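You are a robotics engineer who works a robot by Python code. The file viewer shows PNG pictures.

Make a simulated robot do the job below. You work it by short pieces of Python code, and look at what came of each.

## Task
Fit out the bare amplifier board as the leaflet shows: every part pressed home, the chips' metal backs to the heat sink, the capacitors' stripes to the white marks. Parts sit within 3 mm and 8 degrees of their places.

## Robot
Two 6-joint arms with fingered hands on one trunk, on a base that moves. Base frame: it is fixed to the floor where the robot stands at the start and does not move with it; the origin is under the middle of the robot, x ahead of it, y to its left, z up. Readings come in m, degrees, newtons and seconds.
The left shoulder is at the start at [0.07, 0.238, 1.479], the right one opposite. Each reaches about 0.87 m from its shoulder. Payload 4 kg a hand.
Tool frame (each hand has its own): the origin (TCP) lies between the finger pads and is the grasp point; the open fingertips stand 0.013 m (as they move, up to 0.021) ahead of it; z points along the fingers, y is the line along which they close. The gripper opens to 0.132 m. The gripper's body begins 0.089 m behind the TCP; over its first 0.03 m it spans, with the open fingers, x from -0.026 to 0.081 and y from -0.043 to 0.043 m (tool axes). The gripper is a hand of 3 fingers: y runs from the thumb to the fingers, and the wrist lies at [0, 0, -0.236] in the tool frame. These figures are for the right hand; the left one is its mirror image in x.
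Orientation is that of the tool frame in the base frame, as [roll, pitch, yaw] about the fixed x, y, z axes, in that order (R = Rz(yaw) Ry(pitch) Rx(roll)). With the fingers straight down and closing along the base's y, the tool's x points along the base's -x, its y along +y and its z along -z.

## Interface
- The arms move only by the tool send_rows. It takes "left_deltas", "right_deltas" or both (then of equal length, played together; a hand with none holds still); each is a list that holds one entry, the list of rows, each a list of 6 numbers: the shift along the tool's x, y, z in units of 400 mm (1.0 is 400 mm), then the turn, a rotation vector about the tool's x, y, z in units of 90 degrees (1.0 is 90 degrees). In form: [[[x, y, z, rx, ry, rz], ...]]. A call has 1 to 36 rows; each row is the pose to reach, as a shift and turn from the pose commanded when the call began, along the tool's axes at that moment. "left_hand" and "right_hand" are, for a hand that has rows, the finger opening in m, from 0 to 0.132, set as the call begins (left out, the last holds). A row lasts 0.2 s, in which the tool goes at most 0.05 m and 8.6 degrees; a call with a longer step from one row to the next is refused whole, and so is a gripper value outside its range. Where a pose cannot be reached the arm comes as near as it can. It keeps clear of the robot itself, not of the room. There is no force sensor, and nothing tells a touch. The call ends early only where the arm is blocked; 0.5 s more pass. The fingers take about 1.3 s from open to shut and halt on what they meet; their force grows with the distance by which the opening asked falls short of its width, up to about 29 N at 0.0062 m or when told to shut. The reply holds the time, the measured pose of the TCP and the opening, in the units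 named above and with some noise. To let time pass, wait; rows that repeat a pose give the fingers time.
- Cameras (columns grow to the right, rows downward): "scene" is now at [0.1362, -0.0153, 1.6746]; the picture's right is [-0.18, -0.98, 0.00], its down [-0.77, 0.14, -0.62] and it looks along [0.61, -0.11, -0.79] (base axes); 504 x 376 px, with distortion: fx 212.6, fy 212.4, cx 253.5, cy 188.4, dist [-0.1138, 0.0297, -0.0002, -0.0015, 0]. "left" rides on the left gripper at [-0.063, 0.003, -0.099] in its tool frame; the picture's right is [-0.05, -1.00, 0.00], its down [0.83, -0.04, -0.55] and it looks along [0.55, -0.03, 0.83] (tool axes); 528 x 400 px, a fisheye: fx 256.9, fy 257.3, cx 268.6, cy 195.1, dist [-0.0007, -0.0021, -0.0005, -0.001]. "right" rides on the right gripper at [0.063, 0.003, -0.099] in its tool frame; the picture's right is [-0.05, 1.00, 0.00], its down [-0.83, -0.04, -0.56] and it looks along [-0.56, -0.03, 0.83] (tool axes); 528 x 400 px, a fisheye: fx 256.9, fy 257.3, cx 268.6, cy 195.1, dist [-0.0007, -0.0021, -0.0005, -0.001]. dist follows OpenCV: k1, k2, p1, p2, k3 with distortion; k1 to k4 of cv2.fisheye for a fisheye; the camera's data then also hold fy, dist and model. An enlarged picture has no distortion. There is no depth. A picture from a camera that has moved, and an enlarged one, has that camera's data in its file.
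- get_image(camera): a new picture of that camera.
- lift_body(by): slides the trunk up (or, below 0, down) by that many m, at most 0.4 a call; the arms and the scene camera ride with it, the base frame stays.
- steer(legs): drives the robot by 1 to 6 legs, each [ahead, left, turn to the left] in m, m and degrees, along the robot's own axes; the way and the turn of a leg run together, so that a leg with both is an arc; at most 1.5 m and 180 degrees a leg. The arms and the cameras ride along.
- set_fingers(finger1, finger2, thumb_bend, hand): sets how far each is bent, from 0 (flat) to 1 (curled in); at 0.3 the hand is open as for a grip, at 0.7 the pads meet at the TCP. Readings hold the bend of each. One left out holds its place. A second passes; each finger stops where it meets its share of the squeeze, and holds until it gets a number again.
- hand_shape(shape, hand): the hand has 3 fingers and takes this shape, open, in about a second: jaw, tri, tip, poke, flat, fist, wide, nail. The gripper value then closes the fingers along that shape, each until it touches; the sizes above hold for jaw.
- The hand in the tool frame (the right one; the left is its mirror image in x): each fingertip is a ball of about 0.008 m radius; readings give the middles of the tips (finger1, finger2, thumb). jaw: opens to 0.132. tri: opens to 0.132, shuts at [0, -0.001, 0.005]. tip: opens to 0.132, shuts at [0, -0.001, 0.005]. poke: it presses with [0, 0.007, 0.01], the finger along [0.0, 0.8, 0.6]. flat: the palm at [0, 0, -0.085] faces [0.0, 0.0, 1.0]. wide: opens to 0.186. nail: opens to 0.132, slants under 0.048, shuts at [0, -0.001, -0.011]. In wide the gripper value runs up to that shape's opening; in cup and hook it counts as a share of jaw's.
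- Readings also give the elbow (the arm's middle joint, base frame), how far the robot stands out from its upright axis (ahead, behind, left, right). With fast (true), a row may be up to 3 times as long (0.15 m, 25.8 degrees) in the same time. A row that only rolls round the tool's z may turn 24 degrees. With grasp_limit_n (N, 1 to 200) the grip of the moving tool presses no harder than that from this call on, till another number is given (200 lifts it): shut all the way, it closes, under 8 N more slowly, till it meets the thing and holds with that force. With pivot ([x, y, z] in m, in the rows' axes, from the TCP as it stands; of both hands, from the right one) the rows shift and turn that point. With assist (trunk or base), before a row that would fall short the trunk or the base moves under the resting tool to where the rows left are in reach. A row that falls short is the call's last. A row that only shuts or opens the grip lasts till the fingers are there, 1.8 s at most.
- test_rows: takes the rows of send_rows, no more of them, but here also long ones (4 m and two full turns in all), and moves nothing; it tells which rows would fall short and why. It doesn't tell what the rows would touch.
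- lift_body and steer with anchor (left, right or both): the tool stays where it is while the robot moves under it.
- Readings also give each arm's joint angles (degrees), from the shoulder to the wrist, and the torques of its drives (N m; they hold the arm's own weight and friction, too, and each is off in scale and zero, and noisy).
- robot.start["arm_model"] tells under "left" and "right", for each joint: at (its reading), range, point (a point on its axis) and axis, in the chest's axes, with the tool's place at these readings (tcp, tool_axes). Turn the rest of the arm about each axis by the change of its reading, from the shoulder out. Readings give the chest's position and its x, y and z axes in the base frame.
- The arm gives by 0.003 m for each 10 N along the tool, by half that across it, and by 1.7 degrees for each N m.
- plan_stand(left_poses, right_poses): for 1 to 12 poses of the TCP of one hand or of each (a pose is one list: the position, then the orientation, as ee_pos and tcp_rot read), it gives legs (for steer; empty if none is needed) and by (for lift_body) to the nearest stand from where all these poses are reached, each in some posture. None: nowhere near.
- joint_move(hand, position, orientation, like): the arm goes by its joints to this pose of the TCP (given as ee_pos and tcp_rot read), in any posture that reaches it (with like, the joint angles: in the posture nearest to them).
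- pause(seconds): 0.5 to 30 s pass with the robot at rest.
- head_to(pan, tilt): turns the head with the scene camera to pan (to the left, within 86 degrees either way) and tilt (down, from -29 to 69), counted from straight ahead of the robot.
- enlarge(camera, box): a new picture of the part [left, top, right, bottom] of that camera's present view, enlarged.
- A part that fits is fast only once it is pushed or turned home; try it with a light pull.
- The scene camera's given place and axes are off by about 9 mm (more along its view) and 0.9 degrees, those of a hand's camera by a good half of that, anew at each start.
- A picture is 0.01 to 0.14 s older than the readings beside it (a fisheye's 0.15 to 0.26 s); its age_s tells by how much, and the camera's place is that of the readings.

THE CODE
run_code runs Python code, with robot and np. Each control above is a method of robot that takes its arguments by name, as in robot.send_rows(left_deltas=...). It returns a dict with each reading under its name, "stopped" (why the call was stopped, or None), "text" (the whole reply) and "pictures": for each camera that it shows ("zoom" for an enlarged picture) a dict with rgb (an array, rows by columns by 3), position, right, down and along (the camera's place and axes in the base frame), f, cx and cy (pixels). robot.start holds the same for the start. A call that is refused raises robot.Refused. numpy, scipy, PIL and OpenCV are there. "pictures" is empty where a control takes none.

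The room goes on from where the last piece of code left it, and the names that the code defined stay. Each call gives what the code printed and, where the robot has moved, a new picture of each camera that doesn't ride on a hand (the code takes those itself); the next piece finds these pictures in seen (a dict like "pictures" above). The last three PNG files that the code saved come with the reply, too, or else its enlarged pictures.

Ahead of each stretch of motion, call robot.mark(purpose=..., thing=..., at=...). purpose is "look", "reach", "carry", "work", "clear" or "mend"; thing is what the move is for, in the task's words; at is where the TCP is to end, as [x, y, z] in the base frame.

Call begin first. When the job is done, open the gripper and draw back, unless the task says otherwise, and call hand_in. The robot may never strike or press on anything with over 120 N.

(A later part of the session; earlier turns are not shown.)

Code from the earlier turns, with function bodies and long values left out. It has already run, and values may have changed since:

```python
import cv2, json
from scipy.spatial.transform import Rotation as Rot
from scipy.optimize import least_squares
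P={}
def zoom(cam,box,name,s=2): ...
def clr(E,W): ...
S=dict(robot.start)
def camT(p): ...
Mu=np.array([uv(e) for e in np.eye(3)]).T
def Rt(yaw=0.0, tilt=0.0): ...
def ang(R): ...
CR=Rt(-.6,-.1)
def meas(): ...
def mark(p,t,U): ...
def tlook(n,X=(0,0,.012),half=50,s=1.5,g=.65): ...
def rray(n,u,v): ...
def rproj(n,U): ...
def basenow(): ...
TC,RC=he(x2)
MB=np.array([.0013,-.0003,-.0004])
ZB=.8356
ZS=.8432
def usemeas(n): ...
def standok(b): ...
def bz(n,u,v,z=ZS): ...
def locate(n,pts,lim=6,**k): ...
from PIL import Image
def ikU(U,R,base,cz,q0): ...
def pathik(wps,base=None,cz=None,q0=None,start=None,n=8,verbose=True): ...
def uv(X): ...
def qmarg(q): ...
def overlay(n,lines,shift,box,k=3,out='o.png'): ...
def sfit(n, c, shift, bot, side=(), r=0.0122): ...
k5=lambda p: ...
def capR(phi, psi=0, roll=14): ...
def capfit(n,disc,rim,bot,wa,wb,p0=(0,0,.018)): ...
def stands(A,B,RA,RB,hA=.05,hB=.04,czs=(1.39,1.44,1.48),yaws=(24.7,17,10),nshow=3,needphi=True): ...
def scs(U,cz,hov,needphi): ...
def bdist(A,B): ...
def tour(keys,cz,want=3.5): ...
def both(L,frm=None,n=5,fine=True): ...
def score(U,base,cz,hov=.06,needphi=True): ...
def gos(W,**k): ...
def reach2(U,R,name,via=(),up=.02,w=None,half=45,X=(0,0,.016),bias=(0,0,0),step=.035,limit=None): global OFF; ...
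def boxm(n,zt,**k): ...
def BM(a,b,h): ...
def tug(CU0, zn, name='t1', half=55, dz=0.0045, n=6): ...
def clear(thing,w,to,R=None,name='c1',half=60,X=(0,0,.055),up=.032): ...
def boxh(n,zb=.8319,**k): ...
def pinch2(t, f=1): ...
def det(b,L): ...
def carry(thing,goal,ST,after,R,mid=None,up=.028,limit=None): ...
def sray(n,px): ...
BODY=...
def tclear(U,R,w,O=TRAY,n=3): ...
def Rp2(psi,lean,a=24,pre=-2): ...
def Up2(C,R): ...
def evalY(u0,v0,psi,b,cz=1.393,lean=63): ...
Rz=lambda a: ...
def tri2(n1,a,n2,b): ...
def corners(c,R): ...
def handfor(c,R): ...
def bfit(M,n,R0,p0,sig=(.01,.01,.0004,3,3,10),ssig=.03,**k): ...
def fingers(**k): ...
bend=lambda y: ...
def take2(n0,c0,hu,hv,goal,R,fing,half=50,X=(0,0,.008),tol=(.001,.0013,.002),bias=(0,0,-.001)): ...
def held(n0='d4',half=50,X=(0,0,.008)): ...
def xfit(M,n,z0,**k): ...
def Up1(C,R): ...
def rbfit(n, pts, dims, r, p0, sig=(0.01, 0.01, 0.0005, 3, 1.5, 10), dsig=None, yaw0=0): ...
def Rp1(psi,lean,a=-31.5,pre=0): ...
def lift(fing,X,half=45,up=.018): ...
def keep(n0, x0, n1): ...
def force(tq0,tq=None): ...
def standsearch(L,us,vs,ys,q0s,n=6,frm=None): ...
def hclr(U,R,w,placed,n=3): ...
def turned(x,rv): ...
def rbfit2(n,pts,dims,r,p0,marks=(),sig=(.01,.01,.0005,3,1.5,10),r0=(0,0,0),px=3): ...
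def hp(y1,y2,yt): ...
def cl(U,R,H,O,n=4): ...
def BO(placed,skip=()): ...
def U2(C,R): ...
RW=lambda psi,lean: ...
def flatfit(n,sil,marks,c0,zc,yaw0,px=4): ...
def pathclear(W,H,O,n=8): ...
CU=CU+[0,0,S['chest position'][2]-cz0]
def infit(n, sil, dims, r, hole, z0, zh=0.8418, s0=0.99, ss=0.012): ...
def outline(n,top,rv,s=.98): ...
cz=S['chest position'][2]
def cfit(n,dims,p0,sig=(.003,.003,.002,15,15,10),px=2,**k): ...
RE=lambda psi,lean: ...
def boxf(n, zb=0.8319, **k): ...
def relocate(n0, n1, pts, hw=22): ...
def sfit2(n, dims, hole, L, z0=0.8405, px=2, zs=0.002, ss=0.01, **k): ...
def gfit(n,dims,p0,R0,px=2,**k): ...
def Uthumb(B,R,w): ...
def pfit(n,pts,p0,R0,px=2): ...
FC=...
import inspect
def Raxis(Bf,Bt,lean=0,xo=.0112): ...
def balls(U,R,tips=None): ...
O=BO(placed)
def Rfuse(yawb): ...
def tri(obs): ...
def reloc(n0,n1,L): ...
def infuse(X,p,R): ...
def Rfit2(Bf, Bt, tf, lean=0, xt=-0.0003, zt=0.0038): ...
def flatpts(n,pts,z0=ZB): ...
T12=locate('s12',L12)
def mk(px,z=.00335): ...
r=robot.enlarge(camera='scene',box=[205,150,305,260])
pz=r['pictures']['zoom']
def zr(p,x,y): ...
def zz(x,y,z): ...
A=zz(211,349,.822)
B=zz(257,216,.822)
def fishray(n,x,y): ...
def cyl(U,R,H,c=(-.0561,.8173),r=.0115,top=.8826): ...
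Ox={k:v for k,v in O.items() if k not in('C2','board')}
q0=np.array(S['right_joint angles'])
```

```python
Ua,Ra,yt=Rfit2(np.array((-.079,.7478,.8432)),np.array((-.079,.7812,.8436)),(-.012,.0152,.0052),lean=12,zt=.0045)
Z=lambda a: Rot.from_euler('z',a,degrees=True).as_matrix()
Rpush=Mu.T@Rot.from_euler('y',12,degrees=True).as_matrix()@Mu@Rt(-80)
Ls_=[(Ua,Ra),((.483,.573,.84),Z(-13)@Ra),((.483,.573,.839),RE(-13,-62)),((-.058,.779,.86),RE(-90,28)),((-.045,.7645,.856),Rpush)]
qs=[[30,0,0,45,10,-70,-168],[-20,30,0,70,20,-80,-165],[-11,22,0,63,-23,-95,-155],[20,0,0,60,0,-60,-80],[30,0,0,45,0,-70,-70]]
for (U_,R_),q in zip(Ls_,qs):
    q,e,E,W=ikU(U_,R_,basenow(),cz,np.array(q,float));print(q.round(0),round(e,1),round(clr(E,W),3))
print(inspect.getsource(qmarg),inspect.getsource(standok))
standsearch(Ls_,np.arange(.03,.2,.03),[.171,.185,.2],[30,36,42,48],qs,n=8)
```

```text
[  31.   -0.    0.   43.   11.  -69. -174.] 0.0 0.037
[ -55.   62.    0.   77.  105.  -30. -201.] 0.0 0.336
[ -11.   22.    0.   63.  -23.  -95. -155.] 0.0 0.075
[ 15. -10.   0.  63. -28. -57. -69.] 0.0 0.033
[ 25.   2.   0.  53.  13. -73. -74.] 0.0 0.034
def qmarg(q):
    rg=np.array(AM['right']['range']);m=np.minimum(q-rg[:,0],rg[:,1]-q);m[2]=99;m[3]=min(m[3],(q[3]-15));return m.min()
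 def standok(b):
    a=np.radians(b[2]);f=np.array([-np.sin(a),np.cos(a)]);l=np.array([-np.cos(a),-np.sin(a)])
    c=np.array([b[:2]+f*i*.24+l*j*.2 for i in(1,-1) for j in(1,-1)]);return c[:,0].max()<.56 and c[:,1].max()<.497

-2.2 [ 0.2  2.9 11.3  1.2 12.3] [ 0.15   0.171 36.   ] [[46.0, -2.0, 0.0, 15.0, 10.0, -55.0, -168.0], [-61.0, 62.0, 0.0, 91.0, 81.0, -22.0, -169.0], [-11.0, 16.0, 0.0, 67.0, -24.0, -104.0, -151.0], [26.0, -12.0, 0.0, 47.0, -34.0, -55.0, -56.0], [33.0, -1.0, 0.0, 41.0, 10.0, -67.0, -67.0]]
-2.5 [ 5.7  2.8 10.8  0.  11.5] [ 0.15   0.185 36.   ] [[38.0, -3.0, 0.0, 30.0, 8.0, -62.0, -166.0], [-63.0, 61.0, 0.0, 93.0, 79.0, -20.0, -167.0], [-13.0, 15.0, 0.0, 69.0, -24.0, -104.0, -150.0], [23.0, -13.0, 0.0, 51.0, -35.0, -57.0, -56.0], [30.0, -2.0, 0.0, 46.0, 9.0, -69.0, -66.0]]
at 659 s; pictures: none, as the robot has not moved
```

```python
P['w1']['T']=P['q16']['T'];P['w2']['T']=P['r7']['T']
def fishproj(n,U):
    p=P[n];R=Mu@p['CR'];X=(np.atleast_2d(U)-p['T']-R@TC)@(R@RC);r=np.hypot(X[:,0],X[:,1]);t=np.arctan2(r,X[:,2]);return (X[:,:2]/r[:,None]*t[:,None]*p['f']+[p['cx'],p['cy']])*p['s']
obs={'w1':[(900,413),(1050,503)],'w2':[(748,431),(902,506),(1050,607)],'w3':[(628,486),(670,572),(704,648)]}
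def res_(x):
    a=np.r_[x[0],x[1],.822];d=np.r_[x[2],x[3],1.];out=[]
    for n,L_ in obs.items():
        for px in L_:
            o,r=fishray(n,*px);c=np.cross(d,r);out.append((a-o)@c/np.linalg.norm(c))
    return np.array(out)*1000
s=least_squares(res_,[-.138,.76,0,-.3]);print(s.x.round(4),s.fun.round(1));LE=s.x
for n,px in(('w2',(748,431)),('w3',(628,486))): o,d=fishray(n,*px);print(n,(o+d*(.822-o[2])/d[2]).round(3))
def leafd(p):
    du=np.maximum(0,p[:,0]-(LE[0]+LE[2]*(p[:,2]-.822)));dv=np.maximum(0,p[:,1]-(LE[1]+LE[3]*(p[:,2]-.822)));return np.hypot(du,dv)
for ln in(-10,-12,-14,-16):
    U_,R_,yt=Rfit2(np.array((-.079,.7808,.8432)),np.array((-.079,.7474,.8436)),(-.012,.0152,.0052),lean=ln,zt=.0045)
    H=np.vstack([hp(.03,.0185,-.019),BODY]);p=H[:,:3]@(Mu@R_).T+U_;d=leafd(p)-H[:,3];print(ln,np.sort(d)[:4].round(4),np.argsort(d)[:4],'C2',cyl(U_,R_,H))
r=robot.enlarge(camera='scene',box=[258,172,310,230]);Image.fromarray(r['pictures']['zoom']['rgb']).resize((1008,752),Image.LANCZOS).save('z1.png')
```

```text
[-0.2355  0.7545 -2.748  -0.4362] [-8.3  6.9  4.4 -3.9 -5.7 -2.1  1.6  7.1]
w2 [-0.138  0.761  0.822]
w3 [-0.138  0.76   0.822]
-10 [0.1985 0.2074 0.2092 0.2108] [21 22  0 42] C2 6.4
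-12 [0.2013 0.2091 0.2104 0.2109] [21  0 22 42] C2 5.1
-14 [0.2042 0.2091 0.211  0.2133] [21  0 42 22] C2 3.9
-16 [0.207  0.209  0.2112 0.2163] [21  0 42 22] C2 2.6
at 659 s; pictures: z1.png
```

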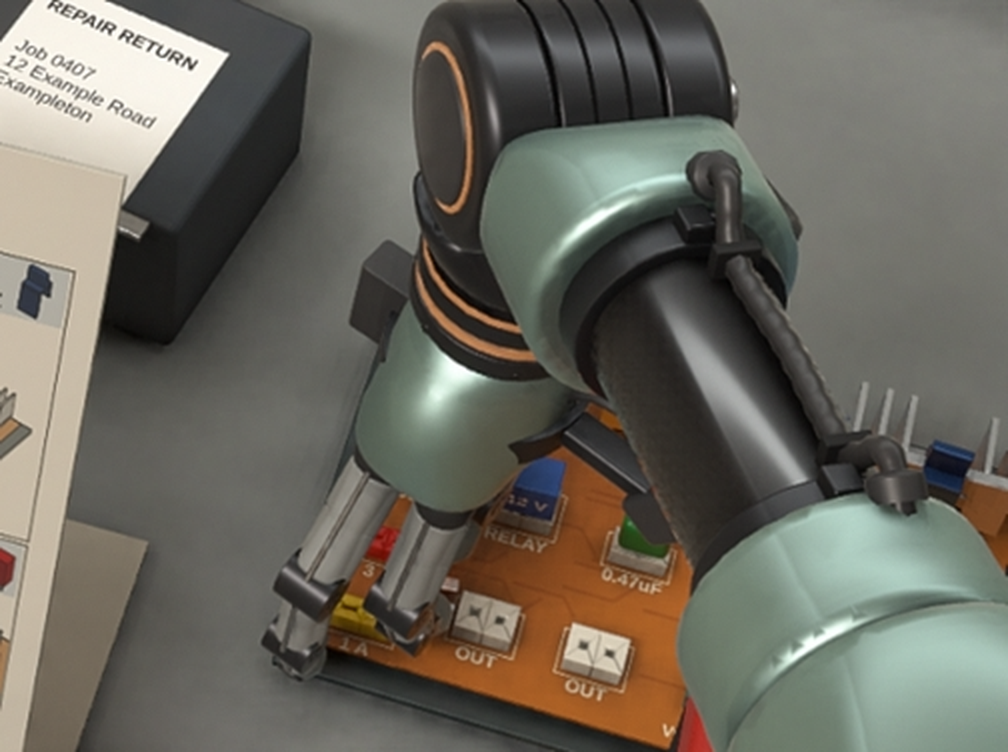

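```python
del O['leaf'];O['leafA']=((-.45,.56,.8),(-.136,.66,.99));O['leafB']=((-.45,.64,.95),(-.136,.715,1.09))
Rpush=Mu.T@Rot.from_euler('y',12,degrees=True).as_matrix()@Mu@Rt(-90)
Bt=np.array([-.0322,.7655,.8514]);tt=np.array([0,-.0195,.004]);Up_=Bt-Mu@Rpush@tt;print(Up_)
OFF=T12-CU+[-.001,0,-.0005]
W=[(CU+[0,-.001,.009],CR),(Up_-OFF+[0,0,.0075],Rpush)]
Ox={k:v for k,v in O.items() if k!='board'}
print(pathclear([(u+OFF,r) for u,r in W],np.vstack([hp(.03,.04,-.0195),BODY]),Ox))
pathik([(u+OFF,r) for u,r in W])
mark('mend','red fuse',Up_)
fingers(finger1=.5,finger2=.635,thumb_bend=.635)
gos(W,n=15,hold=1,blend=.004)
tlook('t1',X=(0,-.012,.015),half=50,s=2);usemeas('t1');print(S['right_fingertips'],meas()[0]+MB,CU+OFF)
```

```text
[-0.0504  0.7655  0.8594]
[(6.0, 'A3:6.0#0'), (6.2, 'C2:6.2#9'), (6.3, 'C2:6.3#9')]
 at [-0.043  0.765  0.866] q [  31.   -1.    0.   47.    4.  -78. -131.] err 0.0 clr 0.054 elbow [0.125 0.513 1.195]
 at [-0.05   0.766  0.867] q [ 26.   1.   0.  55.  12. -75. -63.] err 0.0 clr 0.042 elbow [0.147 0.497 1.179]
 min [  26.   -1.    0.   41.    4.  -78. -131.] max [ 34.   1.   0.  55.  12. -74. -63.] maxstep 9.0 err 0.0 clr 0.042
tips [[0.0124, 0.0177, 0.0052], [-0.011, 0.041, 0.0056], [0.0005, -0.0204, 0.0041]] [0.64, 0.5, 0.64] w 0.025 t 660.0
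cmd [-0.0541  0.7679  0.8623] meas-cmd mm [ 0.1 -0.2  4.5] ang [-89.95  -9.26   9.46] w 0.0464 q [24.8, 1.4, 0.0, 56.8, 12.0, -75.8, -62.6] t 663.4
[[0.0117, 0.0394, 0.0058], [-0.0123, 0.0204, 0.005], [0.0005, -0.0204, 0.0041]] [-0.0526  0.7674  0.8664] [-0.0504  0.7655  0.8669]
at 663 s; pictures: scene, t1.png
```

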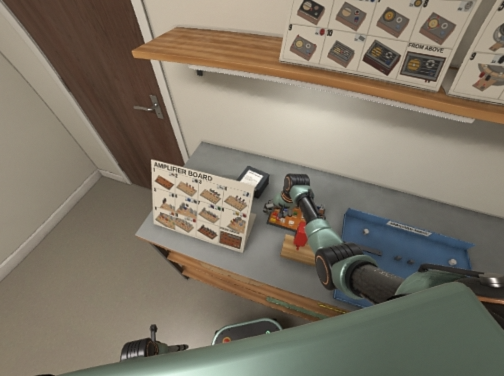

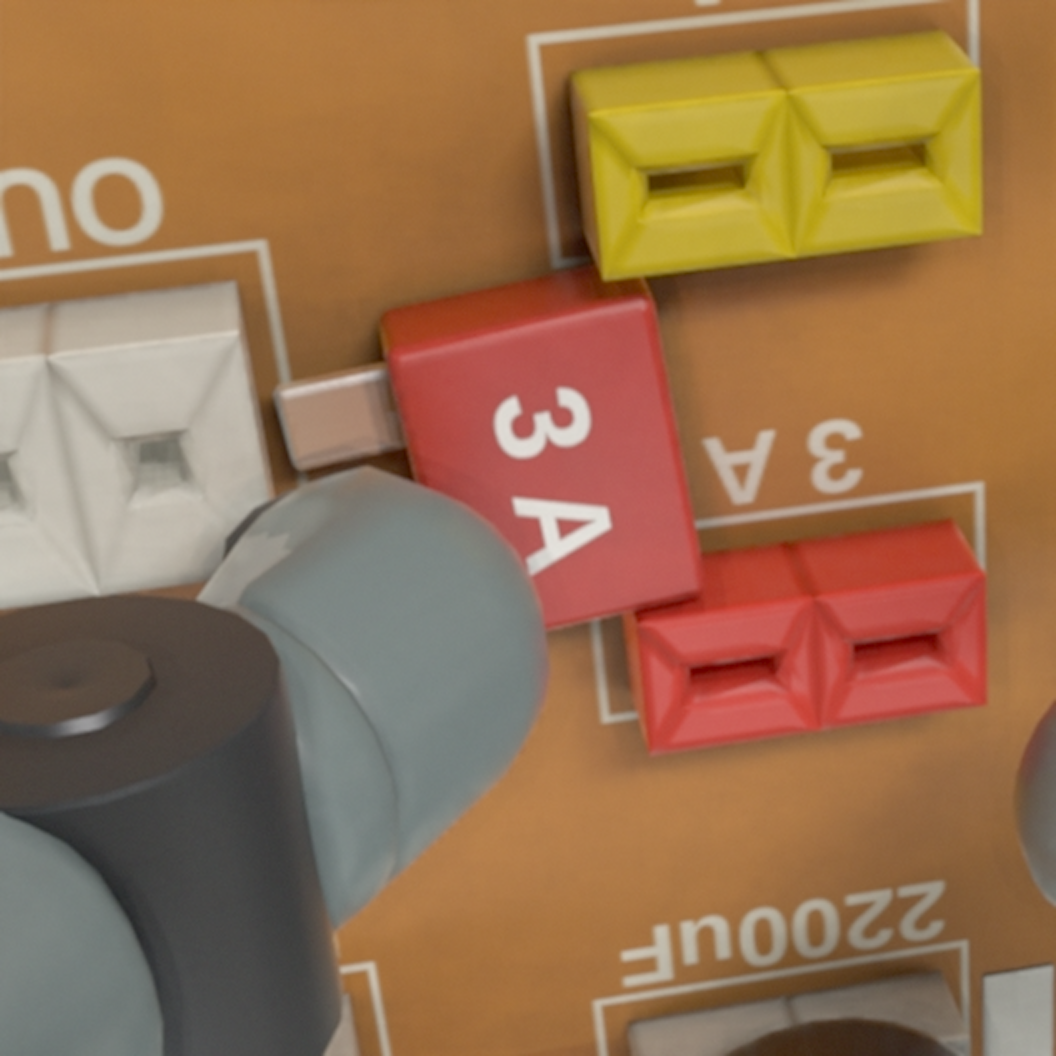

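```python
Lt=[((-.0455,.7423,ZB),(532,39)),((-.0454,.7552,ZB),(556,266)),((-.0293,.752,ZB),(262,245)),((-.0703,.7726,ZB),(980,487)),((-.0455,.7851,ZB),(605,719)),((-.0429,.8073,ZB),(597,1002)),((-.0689,.807,ZB),(965,945)),((-.0683,.7534,ZS),(983,235)),((-.0472,.7535,ZS),(604,281)),((-.0684,.7836,ZS),(988,703)),((-.0473,.7837,ZS),(651,754))]
Tt=locate('t1',Lt);P['t1']['T']=Tt
pt,yt_=flatpts('t1',[(FC['lb'],(385,353)),(FC['nb'],(655,296)),(FC['fb'],(703,598)),(FC['Ro'],(275,390)),(FC['Ri'],(296,474))])
b=balls(Tt,P['t1']['CR']);print(b.round(4),rproj('t1',b[2]-Tt))
d=Bt-b[2];print(d)
gos([CU+d+[0,-.0003,0]],n=4,hold=2)
tlook('t2',X=(0,-.012,.015),half=50,s=2);usemeas('t2');print(S['right_fingertips'],S['right_joint torques'])
T2,L2=reloc('t1','t2',Lt);print(balls(T2,P['t2']['CR']).round(4))
```

```text
t1 TCP in board frame [-0.0507  0.7658  0.8667] minus reading [ 1.9 -1.6  0.3] minus cmd [ 3.3 -2.1  4.4] rms 3.2
t1 top [-0.0506  0.7645] blade yaw 5.1 res mm [0.4 0.4 0.2 0.2 0.2]
[[-0.0906  0.7543  0.8691]
 [-0.0717  0.7782  0.866 ]
 [-0.0316  0.7652  0.8585]] [[363.1466 645.3135]]
[-0.0006  0.0003 -0.0071]
cmd [-0.0546  0.7679  0.8552] meas-cmd mm [ 0.2 -1.2  4.4] ang [-89.84  -9.27   9.37] w 0.0465 q [25.3, 1.3, 0.0, 54.8, 11.9, -74.4, -63.0] t 664.6
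[[0.0117, 0.0394, 0.0058], [-0.0123, 0.0204, 0.005], [0.0005, -0.0204, 0.0041]] [9.85, 0.26, 0.18, 5.62, 0.28, 0.07, 0.05]
9 marks [(np.int64(515), np.int64(83)), (np.int64(543), np.int64(317)), (np.int64(236), np.int64(299)), (np.int64(987), np.int64(539)), (np.int64(598), np.int64(781)), (np.int64(974), np.int64(1007)), (np.int64(988), np.int64(283)), (np.int64(592), np.int64(335)), (np.int64(646), np.int64(820))]
t2 TCP in board frame [-0.0523  0.7657  0.8596] minus reading [ 0.8 -0.7  0.4] minus cmd [ 2.3 -2.2  4.4] rms 1.6
[[-0.0921  0.7541  0.862 ]
 [-0.0732  0.7781  0.8589]
 [-0.0332  0.7651  0.8514]]
at 665 s; pictures: scene, t2.png
```

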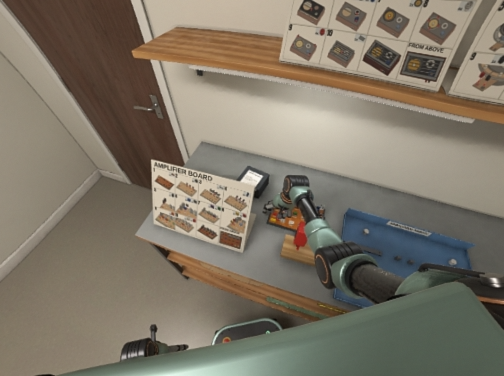

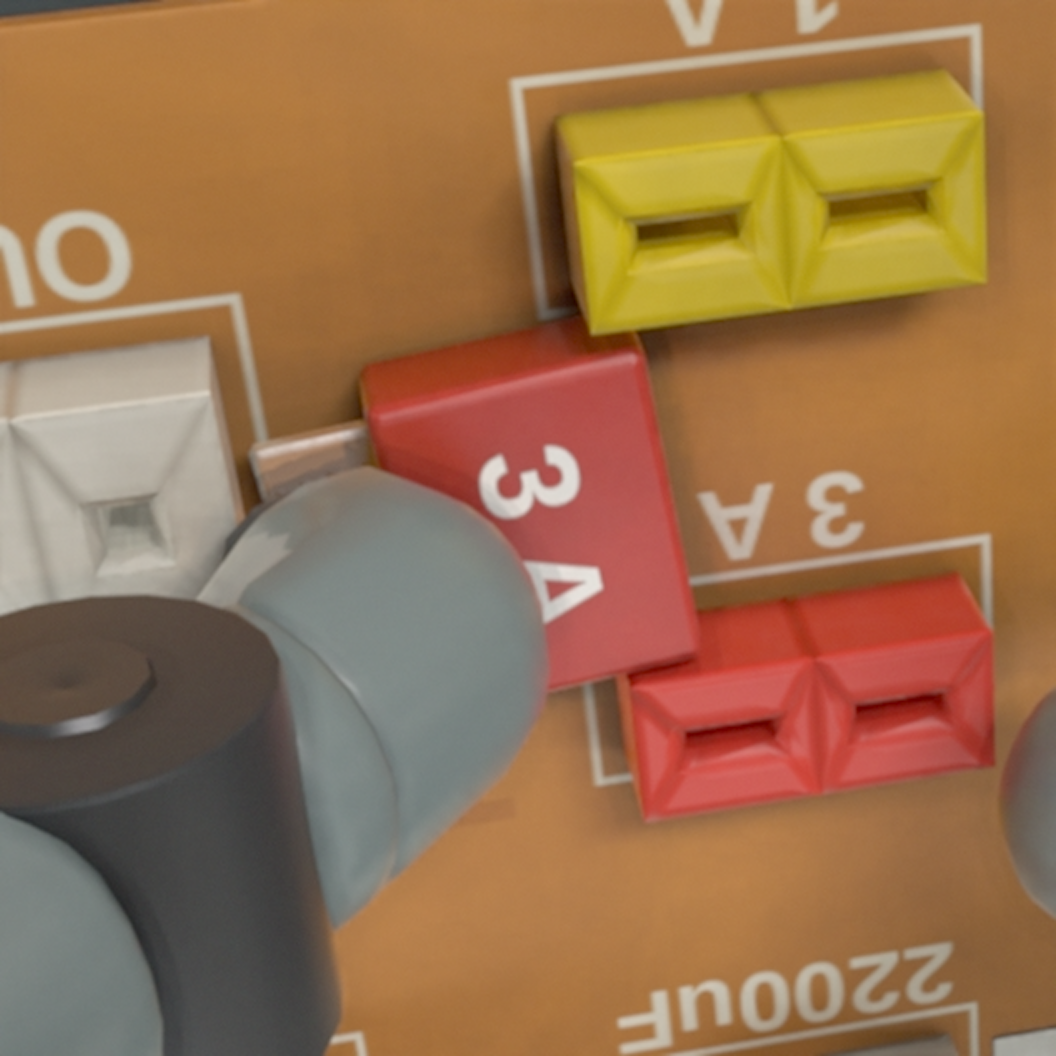

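```python
mark('mend','red fuse',T2+[-.034,-.001,0])
gos([CU+[-.025,-.0012,-.0003]],n=8,hold=2)
tlook('t3',X=(0,-.008,.015),half=50,s=2);usemeas('t3');print(S['right_fingertips'],S['right_joint torques'],meas()[0]+MB)
```

```text
cmd [-0.0796  0.7667  0.8549] meas-cmd mm [ 0.3 -2.5  4.4] ang [-89.74  -9.26   9.35] w 0.0484 q [28.1, -1.1, 0.0, 50.3, 9.6, -72.4, -61.8] t 667.1
[[0.0124, 0.0406, 0.005], [-0.0123, 0.0204, 0.005], [0.0007, -0.0215, 0.0024]] [9.34, 0.2, 0.23, 5.33, 0.36, -0.07, 0.03] [-0.078   0.7639  0.859 ]
at 667 s; pictures: scene, t3.png
```

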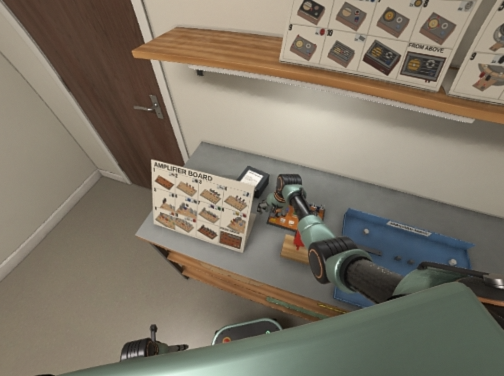

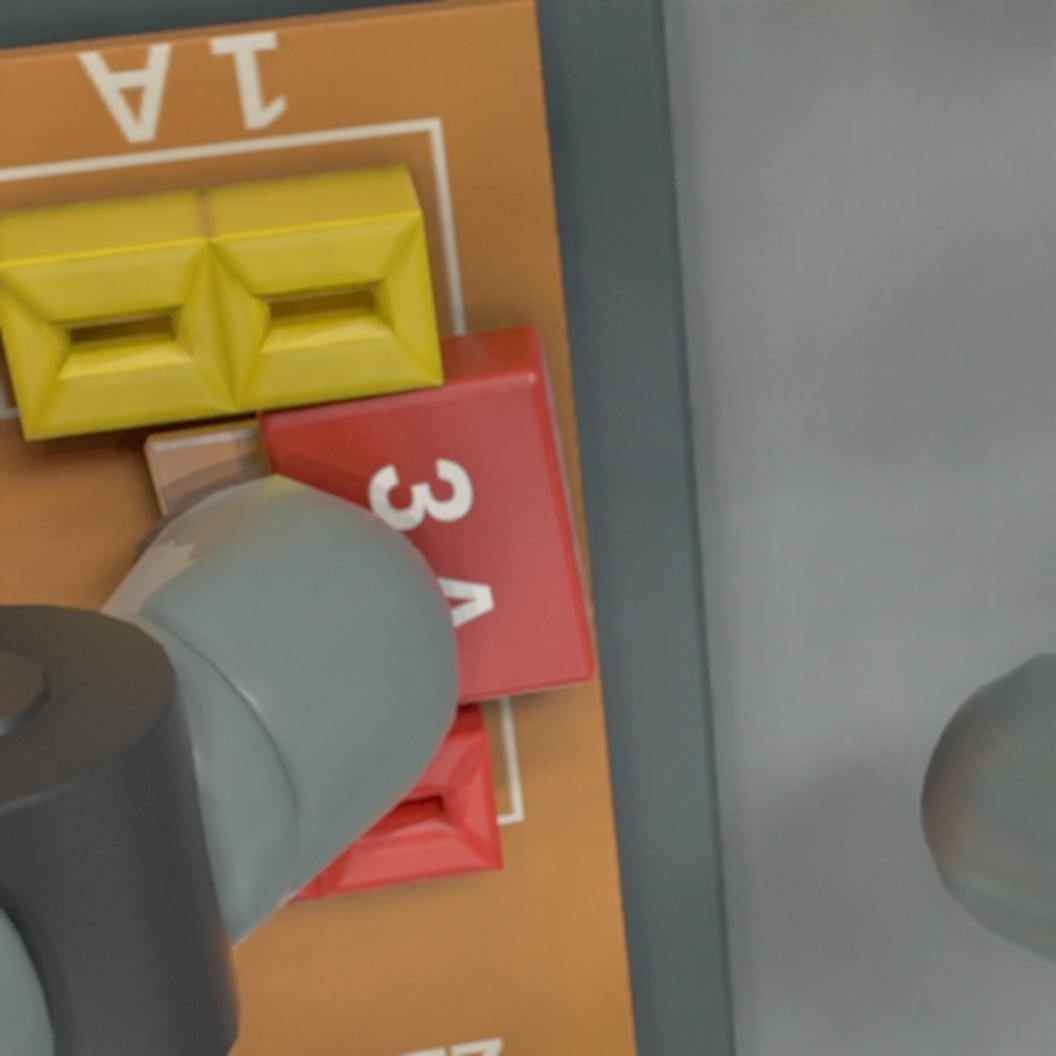

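```python
L3=[((-.0701,.7421,ZB),(437,124)),((-.0703,.7851,ZB),(519,819)),((-.0683,.7534,ZS),(443,384)),((-.0683,.7443,ZS),(420,211)),((-.0472,.7535,ZS),(24,439)),((-.0684,.7836,ZS),(502,868)),((-.05775,.7443,ZS),(208,238)),((-.05775,.7535,ZS),(234,413))]
T3=locate('t3',L3);P['t3']['T']=T3
pt,yt_=flatpts('t3',[(FC['lb'],(260,413)),(FC['nb'],(545,371)),(FC['fb'],(599,683)),(FC['Ro'],(142,441))])
print(balls(T3,P['t3']['CR']).round(4))
for px in[(535,5),(600,700),(637,1050)]: print(bz('t3',*px,z=ZB).round(4))
for px in[(663,5),(736,1050)]: print(bz('t3',*px,z=ZB-.0075).round(4))
```

```text
t3 TCP in board frame [-0.0774  0.7638  0.8588] minus reading [ 0.6 -0.2 -0.1] minus cmd [ 2.2 -2.9  3.9] rms 1.8
t3 top [-0.0742  0.763 ] blade yaw 2.6 res mm [0.5 0.  0.7 0.2]
[[-0.1182  0.7514  0.8623]
 [-0.0984  0.7761  0.8582]
 [-0.0568  0.763   0.8521]]
[-0.0758  0.7369]
[-0.0759  0.7778]
[-0.0762  0.8043]
[-0.0836  0.7397]
[-0.084   0.8116]
at 667 s; pictures: none, as the robot has not moved
```

```python
gos([CU+[-.0075,.001,0]],n=5,hold=2)
tlook('t4',X=(0,-.008,.015),half=50,s=2);usemeas('t4');print(S['right_fingertips'],S['right_joint torques'])
T4,L4=reloc('t3','t4',L3)
```

```text
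cmd [-0.0871  0.7677  0.8549] meas-cmd mm [ 1.5 -1.3  5. ] ang [-89.83  -9.24   9.33] w 0.047 q [29.2, -1.7, 0.0, 48.7, 9.2, -71.9, -61.5] t 669.1
[[0.0124, 0.0406, 0.005], [-0.0123, 0.0204, 0.005], [0.0001, -0.02, 0.0038]] [10.25, -0.36, 0.2, 5.12, 0.25, 0.11, 0.04]
5 marks [(np.int64(305), np.int64(109)), (np.int64(310), np.int64(371)), (np.int64(283), np.int64(194)), (np.int64(384), np.int64(859)), (np.int64(67), np.int64(223))]
t4 TCP in board frame [-0.0839  0.7649  0.8601] minus reading [ 0.4 -1.2  0.6] minus cmd [ 3.2 -2.8  5.2] rms 2.2
at 669 s; pictures: scene, t4.png
```

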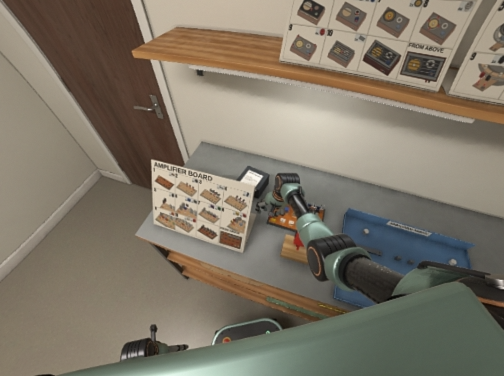

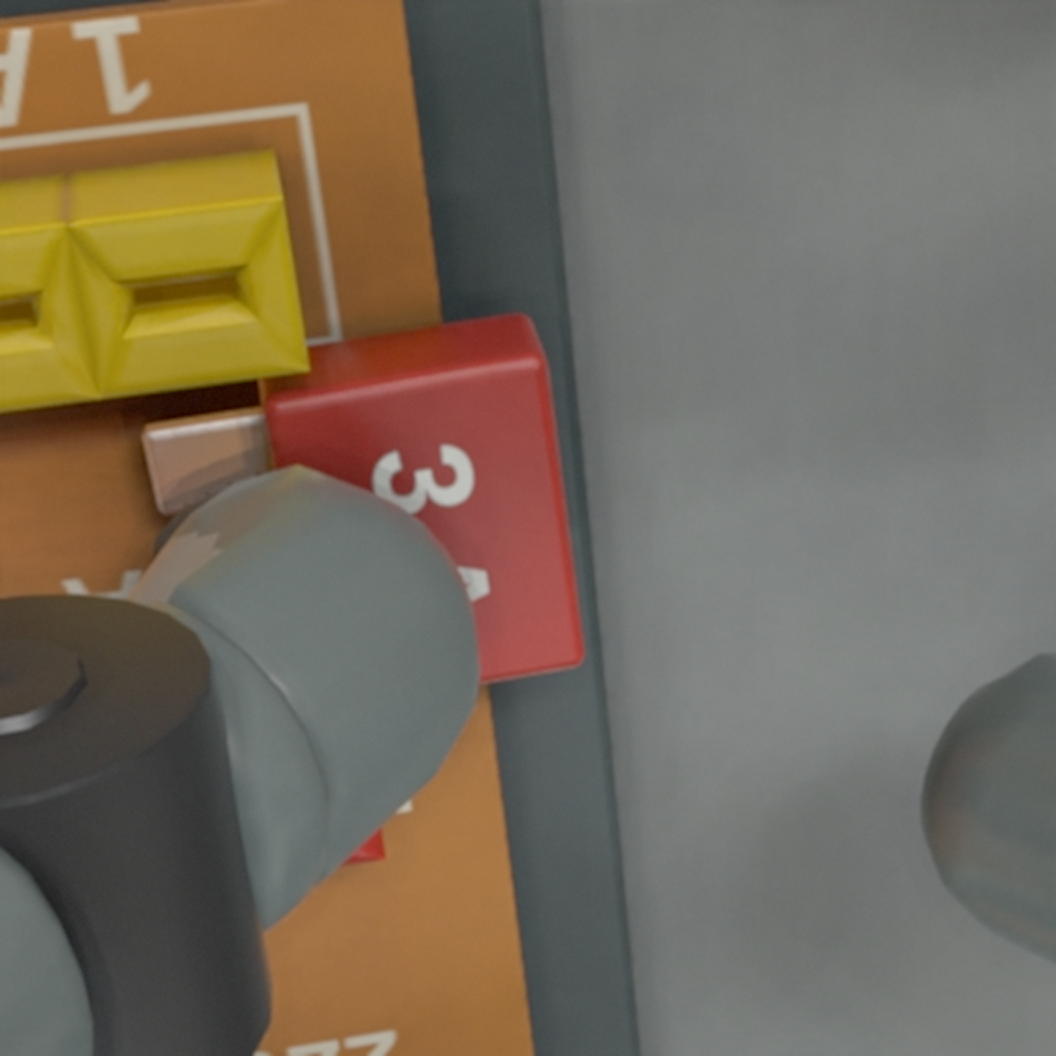

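```python
pt,yt_=flatpts('t4',[(FC['lb'],(266,403)),(FC['nb'],(547,358)),(FC['fb'],(585,666)),(FC['Ro'],(140,428)),(FC['nf'],(529,313))])
print(balls(T4,P['t4']['CR']).round(4))
for px in[(403,5),(441,320),(490,690),(533,1050),(529,313)]: print(bz('t4',*px,z=ZB).round(4))
pfit('t4',[(FC['lb'],(266,403)),(FC['nb'],(547,358)),(FC['fb'],(585,666)),(FC['Ro'],(140,428)),(FC['nf'],(529,313)),(FC['Ri'],(158,517))],pt,Rfuse(yt_))
```

```text
t4 top [-0.0807  0.7641] blade yaw 1.8 res mm [0.1 0.2 0.  0.2 0.2]
[[-0.1247  0.7527  0.8635]
 [-0.1049  0.7773  0.8594]
 [-0.0651  0.7648  0.8523]]
[-0.0758  0.7377]
[-0.0758  0.7546]
[-0.076   0.7779]
[-0.076  0.805]
[-0.0806  0.7548]
t4 rms px 1.3 top [-0.0806  0.7633  0.8408]
 width [ 0.03 -1.    0.01] thick [-0.01  0.01  1.  ] up [-1.   -0.03 -0.01]
at 669 s; pictures: none, as the robot has not moved
```

```python
gos([CU+[-.0015,0,0]],n=2,hold=2)
tlook('t5',X=(0,-.008,.015),half=50,s=2);usemeas('t5');print(S['right_fingertips'],S['right_joint torques'])
T5,L5=reloc('t4','t5',L4)
def tr(n0,n1,px,hw=30,w=60):
    A=cv2.cvtColor(np.asarray(Image.open(n0+'.png').convert('RGB')),cv2.COLOR_RGB2BGR);B=cv2.cvtColor(np.asarray(Image.open(n1+'.png').convert('RGB')),cv2.COLOR_RGB2BGR);a,b=map(int,px)
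    x0,y0=max(0,a-hw-w),max(0,b-hw-w);r=cv2.matchTemplate(B[y0:b+hw+w+1,x0:a+hw+w+1],A[b-hw:b+hw+1,a-hw:a+hw+1],cv2.TM_CCOEFF_NORMED);j,i=np.unravel_index(r.argmax(),r.shape);return (int(x0+i+hw),int(y0+j+hw))
fp=[(FC['lb'],(266,403)),(FC['nb'],(547,358)),(FC['fb'],(585,666)),(FC['Ro'],(140,428)),(FC['nf'],(529,313))]
fp5=[(k,tr('t4','t5',p,hw=22,w=40)) for k,p in fp];print(fp5)
pt,yt_=flatpts('t5',fp5)
```

```text
cmd [-0.0886  0.7677  0.8549] meas-cmd mm [ 1.  -0.6  5.4] ang [-89.8   -9.23   9.26] w 0.0476 q [29.5, -1.8, 0.0, 48.2, 9.1, -71.6, -61.4] t 670.4
[[0.0124, 0.0406, 0.005], [-0.0123, 0.0204, 0.005], [0.0007, -0.0217, 0.0036]] [10.26, -0.81, 0.24, 5.28, 0.29, 0.16, 0.03]
4 marks [(np.int64(273), np.int64(105)), (np.int64(278), np.int64(369)), (np.int64(250), np.int64(191)), (np.int64(357), np.int64(860))]
t5 TCP in board frame [-0.0855  0.7654  0.8598] minus reading [ 0.8 -1.4 -0.1] minus cmd [ 3.1 -2.3  4.9] rms 2.1
[((0.0093, 0.00335, -0.0145), (261, 404)), ((0.0093, 0.00335, 0), (541, 361)), ((-0.0093, 0.00335, 0), (577, 668)), ((0.0077, 0, -0.0212), (135, 428)), ((0.0093, -0.00335, 0), (522, 315))]
t5 top [-0.0819  0.7645] blade yaw 1.5 res mm [0.  0.1 0.1 0.1 0.1]
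at 670 s; pictures: scene, t5.png
```

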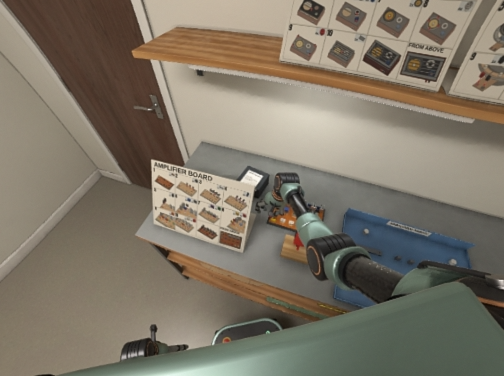

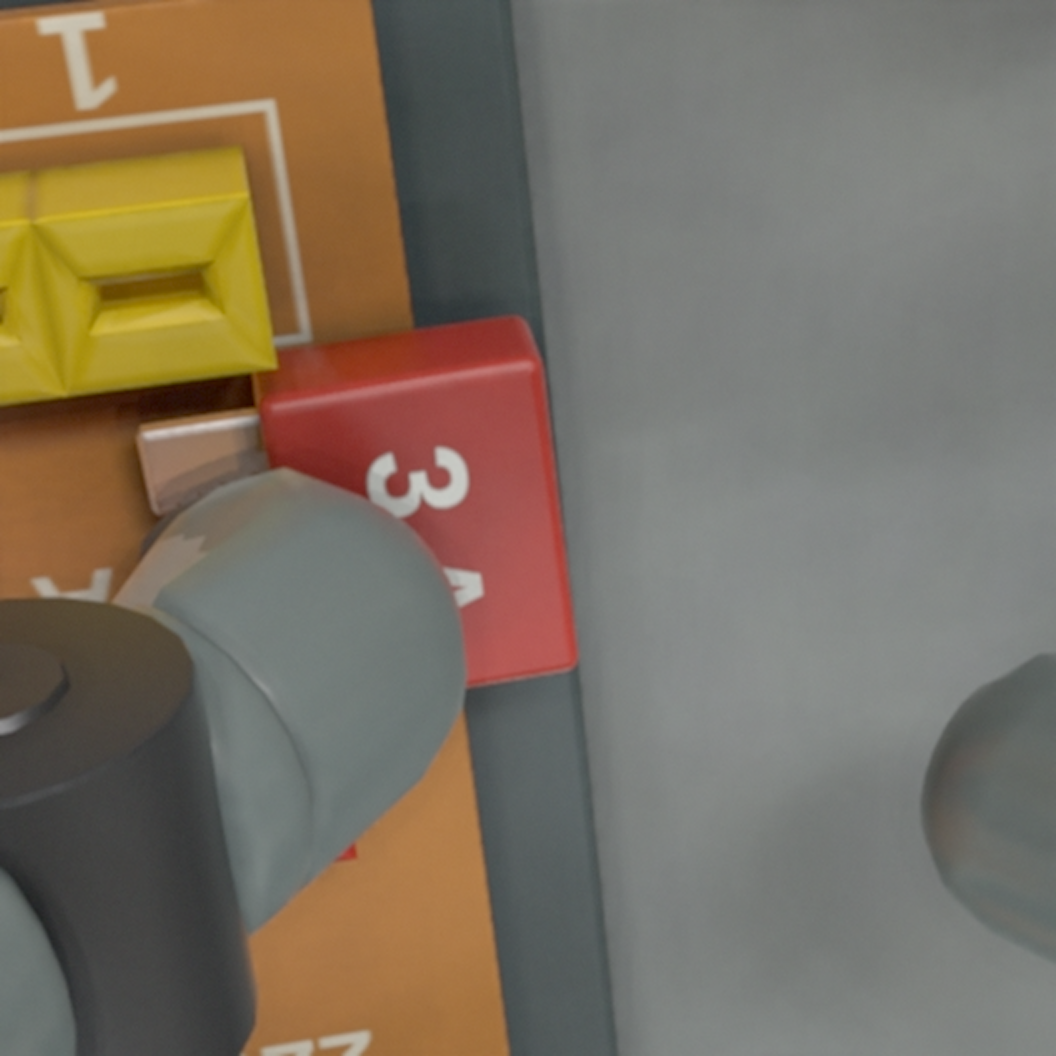

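```python
Bf=np.array([-.0797,.7811,.8436]);Bt=np.array([-.0794,.7467,.8440])
Uk,Rk,yt=Rfit2(Bf,Bt,(-.012,.0135,.0052),lean=-14,zt=.004);print(Uk,ang(Rk),yt)
H=np.vstack([hp(.0406,.0204,-.0204),BODY]);Ox={k:v for k,v in O.items() if k not in('C2','board')}
print(cl(Uk,Rk,H,Ox,5),cyl(Uk,Rk,H))
OFF=T5-CU
W=[(CU+[.0015,0,.004],CR),(CU+[.001,0,.009],CR),(Uk-OFF+[0,0,.0125],Rk)]
print(pathclear([(u+OFF,r) for u,r in W],H,Ox),cyl(Uk+[0,0,.0125],Rk,H))
mark('mend','red fuse',Uk)
gos(W,n=16,hold=1,blend=.003,limit=8)
tlook('u1',X=(-.004,0,.014),half=50,s=2);usemeas('u1');print(S['right_fingertips'],meas()[0]+MB,CU+OFF)
```

```text
[-0.0849  0.7642  0.8499] [-158.845   -19.2035    5.185 ] -0.018830790277999693
A1:1.7#1 A3:6.6#42 leafB:7.2#79 C1:30.6#55 O1:41.3#5 4.3
[(4.4, 'A3:4.4#0'), (4.8, 'A3:4.8#0'), (5.1, 'A3:5.1#0')] 7.8
cmd [-0.088   0.7665  0.8575] meas-cmd mm [ 0.4 -1.3  3.5] ang [-159.35  -19.16    5.25] w 0.0476 q [27.0, -1.5, 0.0, 52.1, 10.5, -71.0, 8.2] t 674.0
[[0.0124, 0.0406, 0.005], [-0.0123, 0.0204, 0.005], [-0.0001, -0.0203, 0.0036]] [-0.0863  0.7649  0.8606] [-0.0849  0.7642  0.8624]
at 674 s; pictures: scene, u1.png
```

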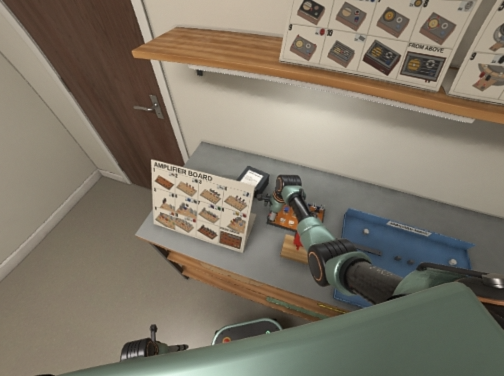

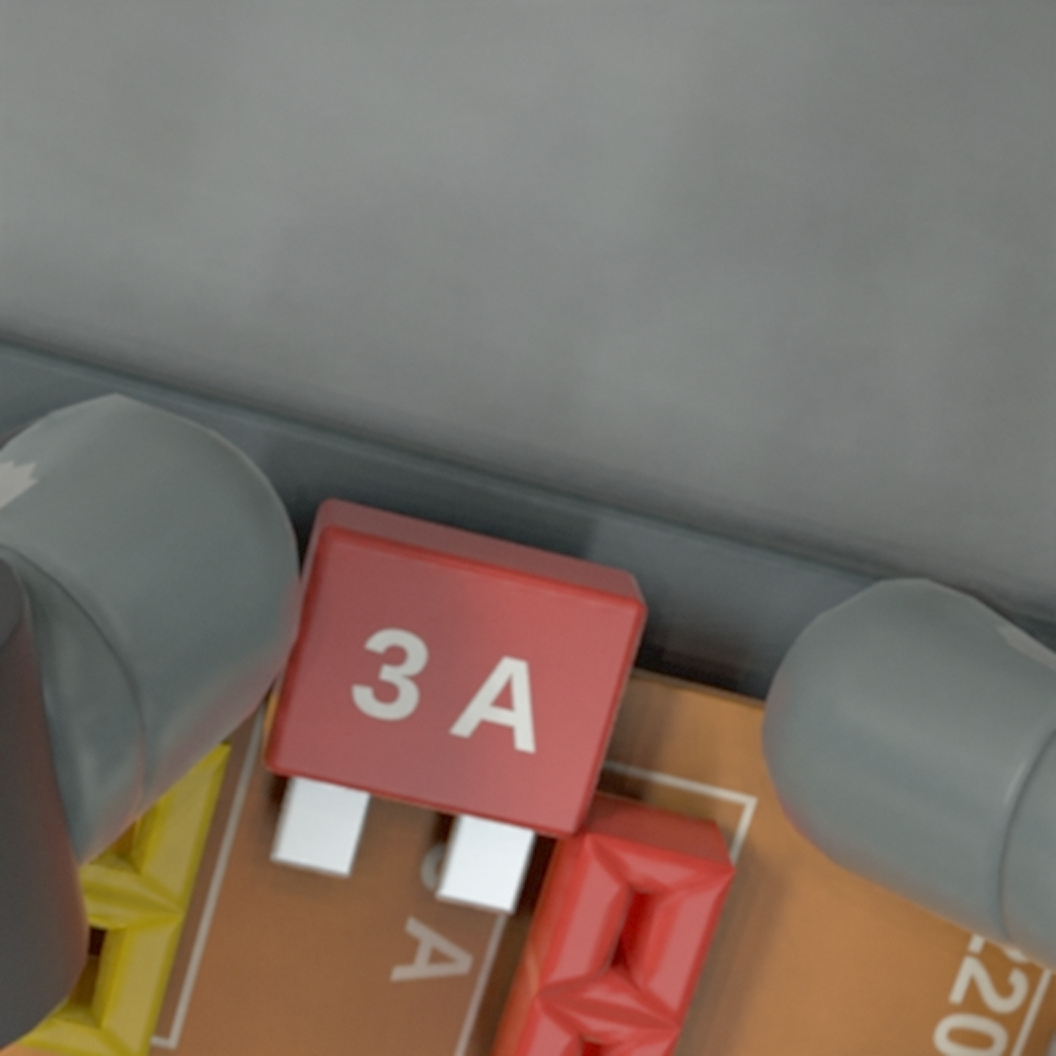

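```python
Lu=[((-.0703,.7851,ZB),(752,801)),((-.0454,.7552,ZB),(173,1047)),((-.0683,.7534,ZS),(231,745)),((-.0684,.7836,ZS),(732,868)),((-.0684,.7745,ZS),(582,834)),((-.0684,.7836,ZB),(717,822)),((-.0578,.7745,ZS),(540,994)),((-.0578,.7836,ZS),(682,1025)),((-.0578,.7535,ZS),(184,917))]
Tu=locate('u1',Lu);P['u1']['T']=Tu
fpu=[(FC['nb'],(321,526)),(FC['fb'],(649,604)),(FC['lb'],(262,769)),(FC['mb'],(577,839)),(FC['nf'],(326,496)),(FC['ff'],(633,570)),(FC['Ro'],(272,860)),(FC['Ri'],(351,877)),(FC['Li'],(437,897)),(FC['Lo'],(513,913))]
pu,yu=flatpts('u1',fpu);pfit('u1',fpu,pu,Rfuse(yu))
print(bz('u1',640,671,z=ZB),bz('u1',760,700,z=ZB))
b=balls(Tu,P['u1']['CR']);print(b.round(4),Uk-Tu)
```

```text
u1 TCP in board frame [-0.0855  0.7644  0.8612] minus reading [ 0.8 -0.4  0.6] minus cmd [ 2.5 -2.1  3.7] rms 2.7
u1 top [-0.082   0.7648] blade yaw 0.9 res mm [0.2 0.2 0.2 0.1 0.2 0.2 0.3 0.1 0.3 0.3]
u1 rms px 2.4 top [-0.0823  0.7647  0.8398]
 width [ 0.02 -1.   -0.01] thick [-0.   -0.01  1.  ] up [-1.   -0.02 -0.  ]
[-0.0764  0.7763] [-0.0765  0.7839]
[[-0.1111  0.7986  0.8632]
 [-0.082   0.7879  0.8557]
 [-0.0797  0.7454  0.8556]] [ 0.0006 -0.0003 -0.0113]
at 674 s; pictures: none, as the robot has not moved
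```

```python
tq0=np.array(S['right_joint torques'])
gos([CU+[.0002,-.0003,-.0102]],n=5,hold=2)
tlook('u2',X=(-.004,0,.014),half=50,s=2);usemeas('u2');print(S['right_fingertips'],S['right_joint torques'],force(tq0))
Lu2=[l for l in Lu if l[1][1]<1000]
T2,L2=reloc('u1','u2',Lu2);b=balls(T2,P['u2']['CR']);print(b.round(4),infuse(b[1:],pu,Rfuse(yu)))
```

```text
cmd [-0.0878  0.7662  0.8473] meas-cmd mm [ 0.3 -1.1  4.8] ang [-159.24  -19.08    5.21] w 0.0479 q [27.8, -1.3, 0.0, 49.0, 10.9, -68.8, 7.6] t 675.4
[[0.0124, 0.0406, 0.005], [-0.0123, 0.0204, 0.005], [-0.0001, -0.0207, 0.0037]] [10.13, 0.61, 0.23, 5.27, 0.08, 0.03, 0.04] [ 0.9  0.2 -0. ]
6 marks [(np.int64(776), np.int64(863)), (np.int64(215), np.int64(841)), (np.int64(755), np.int64(935)), (np.int64(595), np.int64(903)), (np.int64(740), np.int64(885)), (np.int64(174), np.int64(997))]
u2 TCP in board frame [-0.086   0.7645  0.8512] minus reading [ 0.2 -0.3 -0.5] minus cmd [ 1.9 -1.7  3.9] rms 7.4
Traceback (most recent call last):
  File "code436", line 5, in <module>
    T2,L2=reloc('u1','u2',Lu2);b=balls(T2,P['u2']['CR']);print(b.round(4),infuse(b[1:],pu,Rfuse(yu)))
          ~~~~~^^^^^^^^^^^^^^^
  File "code391", line 2, in reloc
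    P[n1]['T']=meas()[0]+MB;T,L1=relocate(n0,n1,L);P[n1]['T']=T;return T,L1
                                 ~~~~~~~~^^^^^^^^^
  File "code358", line 13, in relocate
    print(len(out),'marks',[o[1] for o in out]);return locate(n1,out),out
                                                       ~~~~~~^^^^^^^^
  File "code89", line 5, in locate
    assert e<lim,('bad fit',(rproj(n,M-T)-I).round(0));return T
           ^^^^^
AssertionError: ('bad fit', array([[ -5.,   4.],
       [  3., -21.],
       [  2.,   9.],
       [  4.,   5.],
       [ -4.,   5.],
       [ -0.,  -1.]]))
at 675 s; pictures: scene, u2.png
```

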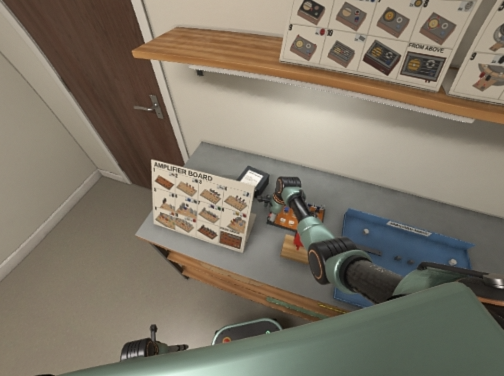

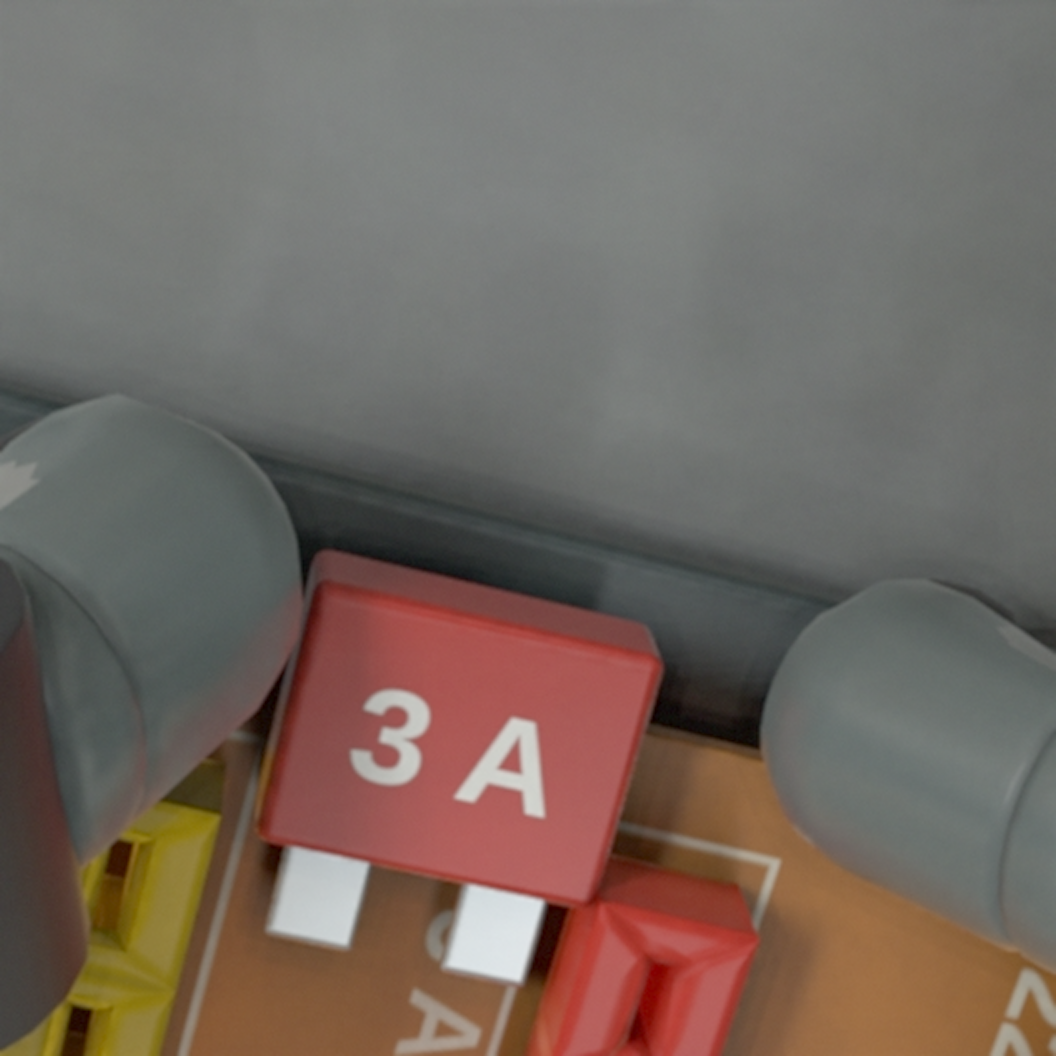

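```python
RFu=Rfuse(yu)
fp2=[(FC['nb'],(313,584)),(FC['fb'],(666,663)),(FC['lb'],(254,839)),(FC['mb'],(590,909)),(FC['nf'],(319,547)),(FC['ff'],(649,626)),(FC['Ro'],(265,932)),(FC['Ri'],(349,951)),(FC['Li'],(441,968)),(FC['Lo'],(526,985))]
L2=[(tuple(pu+RFu.apply(k)),p) for k,p in fp2]+[((-.0703,.7851,ZB),(777,863)),((-.0683,.7534,ZS),(222,813)),((-.0684,.7836,ZS),(758,938)),((-.0578,.7535,ZS),(170,997))]
T2=locate('u2',L2);P['u2']['T']=T2
b=balls(T2,P['u2']['CR']);print(b.round(4),infuse(b[1:],pu,RFu),rproj('u2',b[1:]-T2).round(0))
tc=[[.012,.04,.005],[-.012,.0135,.0052],[0,-.0187,.004]]
b=balls(T2,P['u2']['CR'],tc);print(b.round(4),infuse(b[1:],pu,RFu),rproj('u2',b[1:]-T2).round(0))
```

```text
u2 TCP in board frame [-0.0855  0.7647  0.8505] minus reading [ 0.7 -0.2 -1.2] minus cmd [ 2.3 -1.6  3.2] rms 2.9
[[-0.1112  0.7987  0.8526]
 [-0.0821  0.7881  0.8451]
 [-0.0796  0.7453  0.8448]] [[-23.3   6.1  -0.3]
 [ 19.5   5.9  -2.1]] [[924. 745.]
 [111. 588.]]
[[-0.1107  0.7983  0.8524]
 [-0.0802  0.7815  0.8443]
 [-0.0804  0.7472  0.8447]] [[-16.7   5.3  -2.1]
 [ 17.7   5.8  -1.3]] [[793. 743.]
 [151. 582.]]
at 675 s; pictures: none, as the robot has not moved
```

```python
gos([(CU+[.0011,.0003,-.0012],Z(1.0)@CR)],n=2,hold=2)
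tlook('u3',X=(-.004,0,.014),half=50,s=2);usemeas('u3');print(S['right_fingertips'],S['right_joint torques'],force(tq0))
L3=[(k,tr('u2','u3',p,hw=22,w=45)) for k,p in L2];print([p for k,p in L3])
T3=locate('u3',L3);P['u3']['T']=T3
b=balls(T3,P['u3']['CR']);print(b.round(4),infuse(b[1:],pu,RFu))
b=balls(T3,P['u3']['CR'],tc);print(b.round(4),infuse(b[1:],pu,RFu))
```

```text
cmd [-0.0867  0.7665  0.8461] meas-cmd mm [-1.  -0.9  5.4] ang [-158.54  -19.35    4.82] w 0.048 q [28.2, -1.2, 0.0, 48.3, 11.3, -68.6, 6.7] t 676.7
[[0.0124, 0.0406, 0.005], [-0.0123, 0.0204, 0.005], [-0.0001, -0.0207, 0.0037]] [9.12, 2.29, 0.28, 4.71, -0.53, -0.17, -0.04] [ 3.2  0.5 -0.9]
[(308, 587), (659, 675), (243, 847), (579, 921), (315, 555), (642, 638), (254, 941), (338, 960), (429, 979), (515, 996), (767, 877), (212, 820), (748, 952), (157, 1005)]
u3 TCP in board frame [-0.086   0.7649  0.85  ] minus reading [ 0.4 -0.4 -1.1] minus cmd [ 0.8 -1.6  3.9] rms 2.9
[[-0.1121  0.7987  0.852 ]
 [-0.0828  0.7884  0.8445]
 [-0.0798  0.7456  0.8443]] [[-23.6   5.5   0.5]
 [ 19.2   5.4  -1.9]]
[[-0.1115  0.7983  0.8518]
 [-0.0808  0.7818  0.8437]
 [-0.0806  0.7475  0.8443]] [[-17.    4.7  -1.4]
 [ 17.4   5.3  -1.1]]
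at 677 s; pictures: scene, u3.png
```

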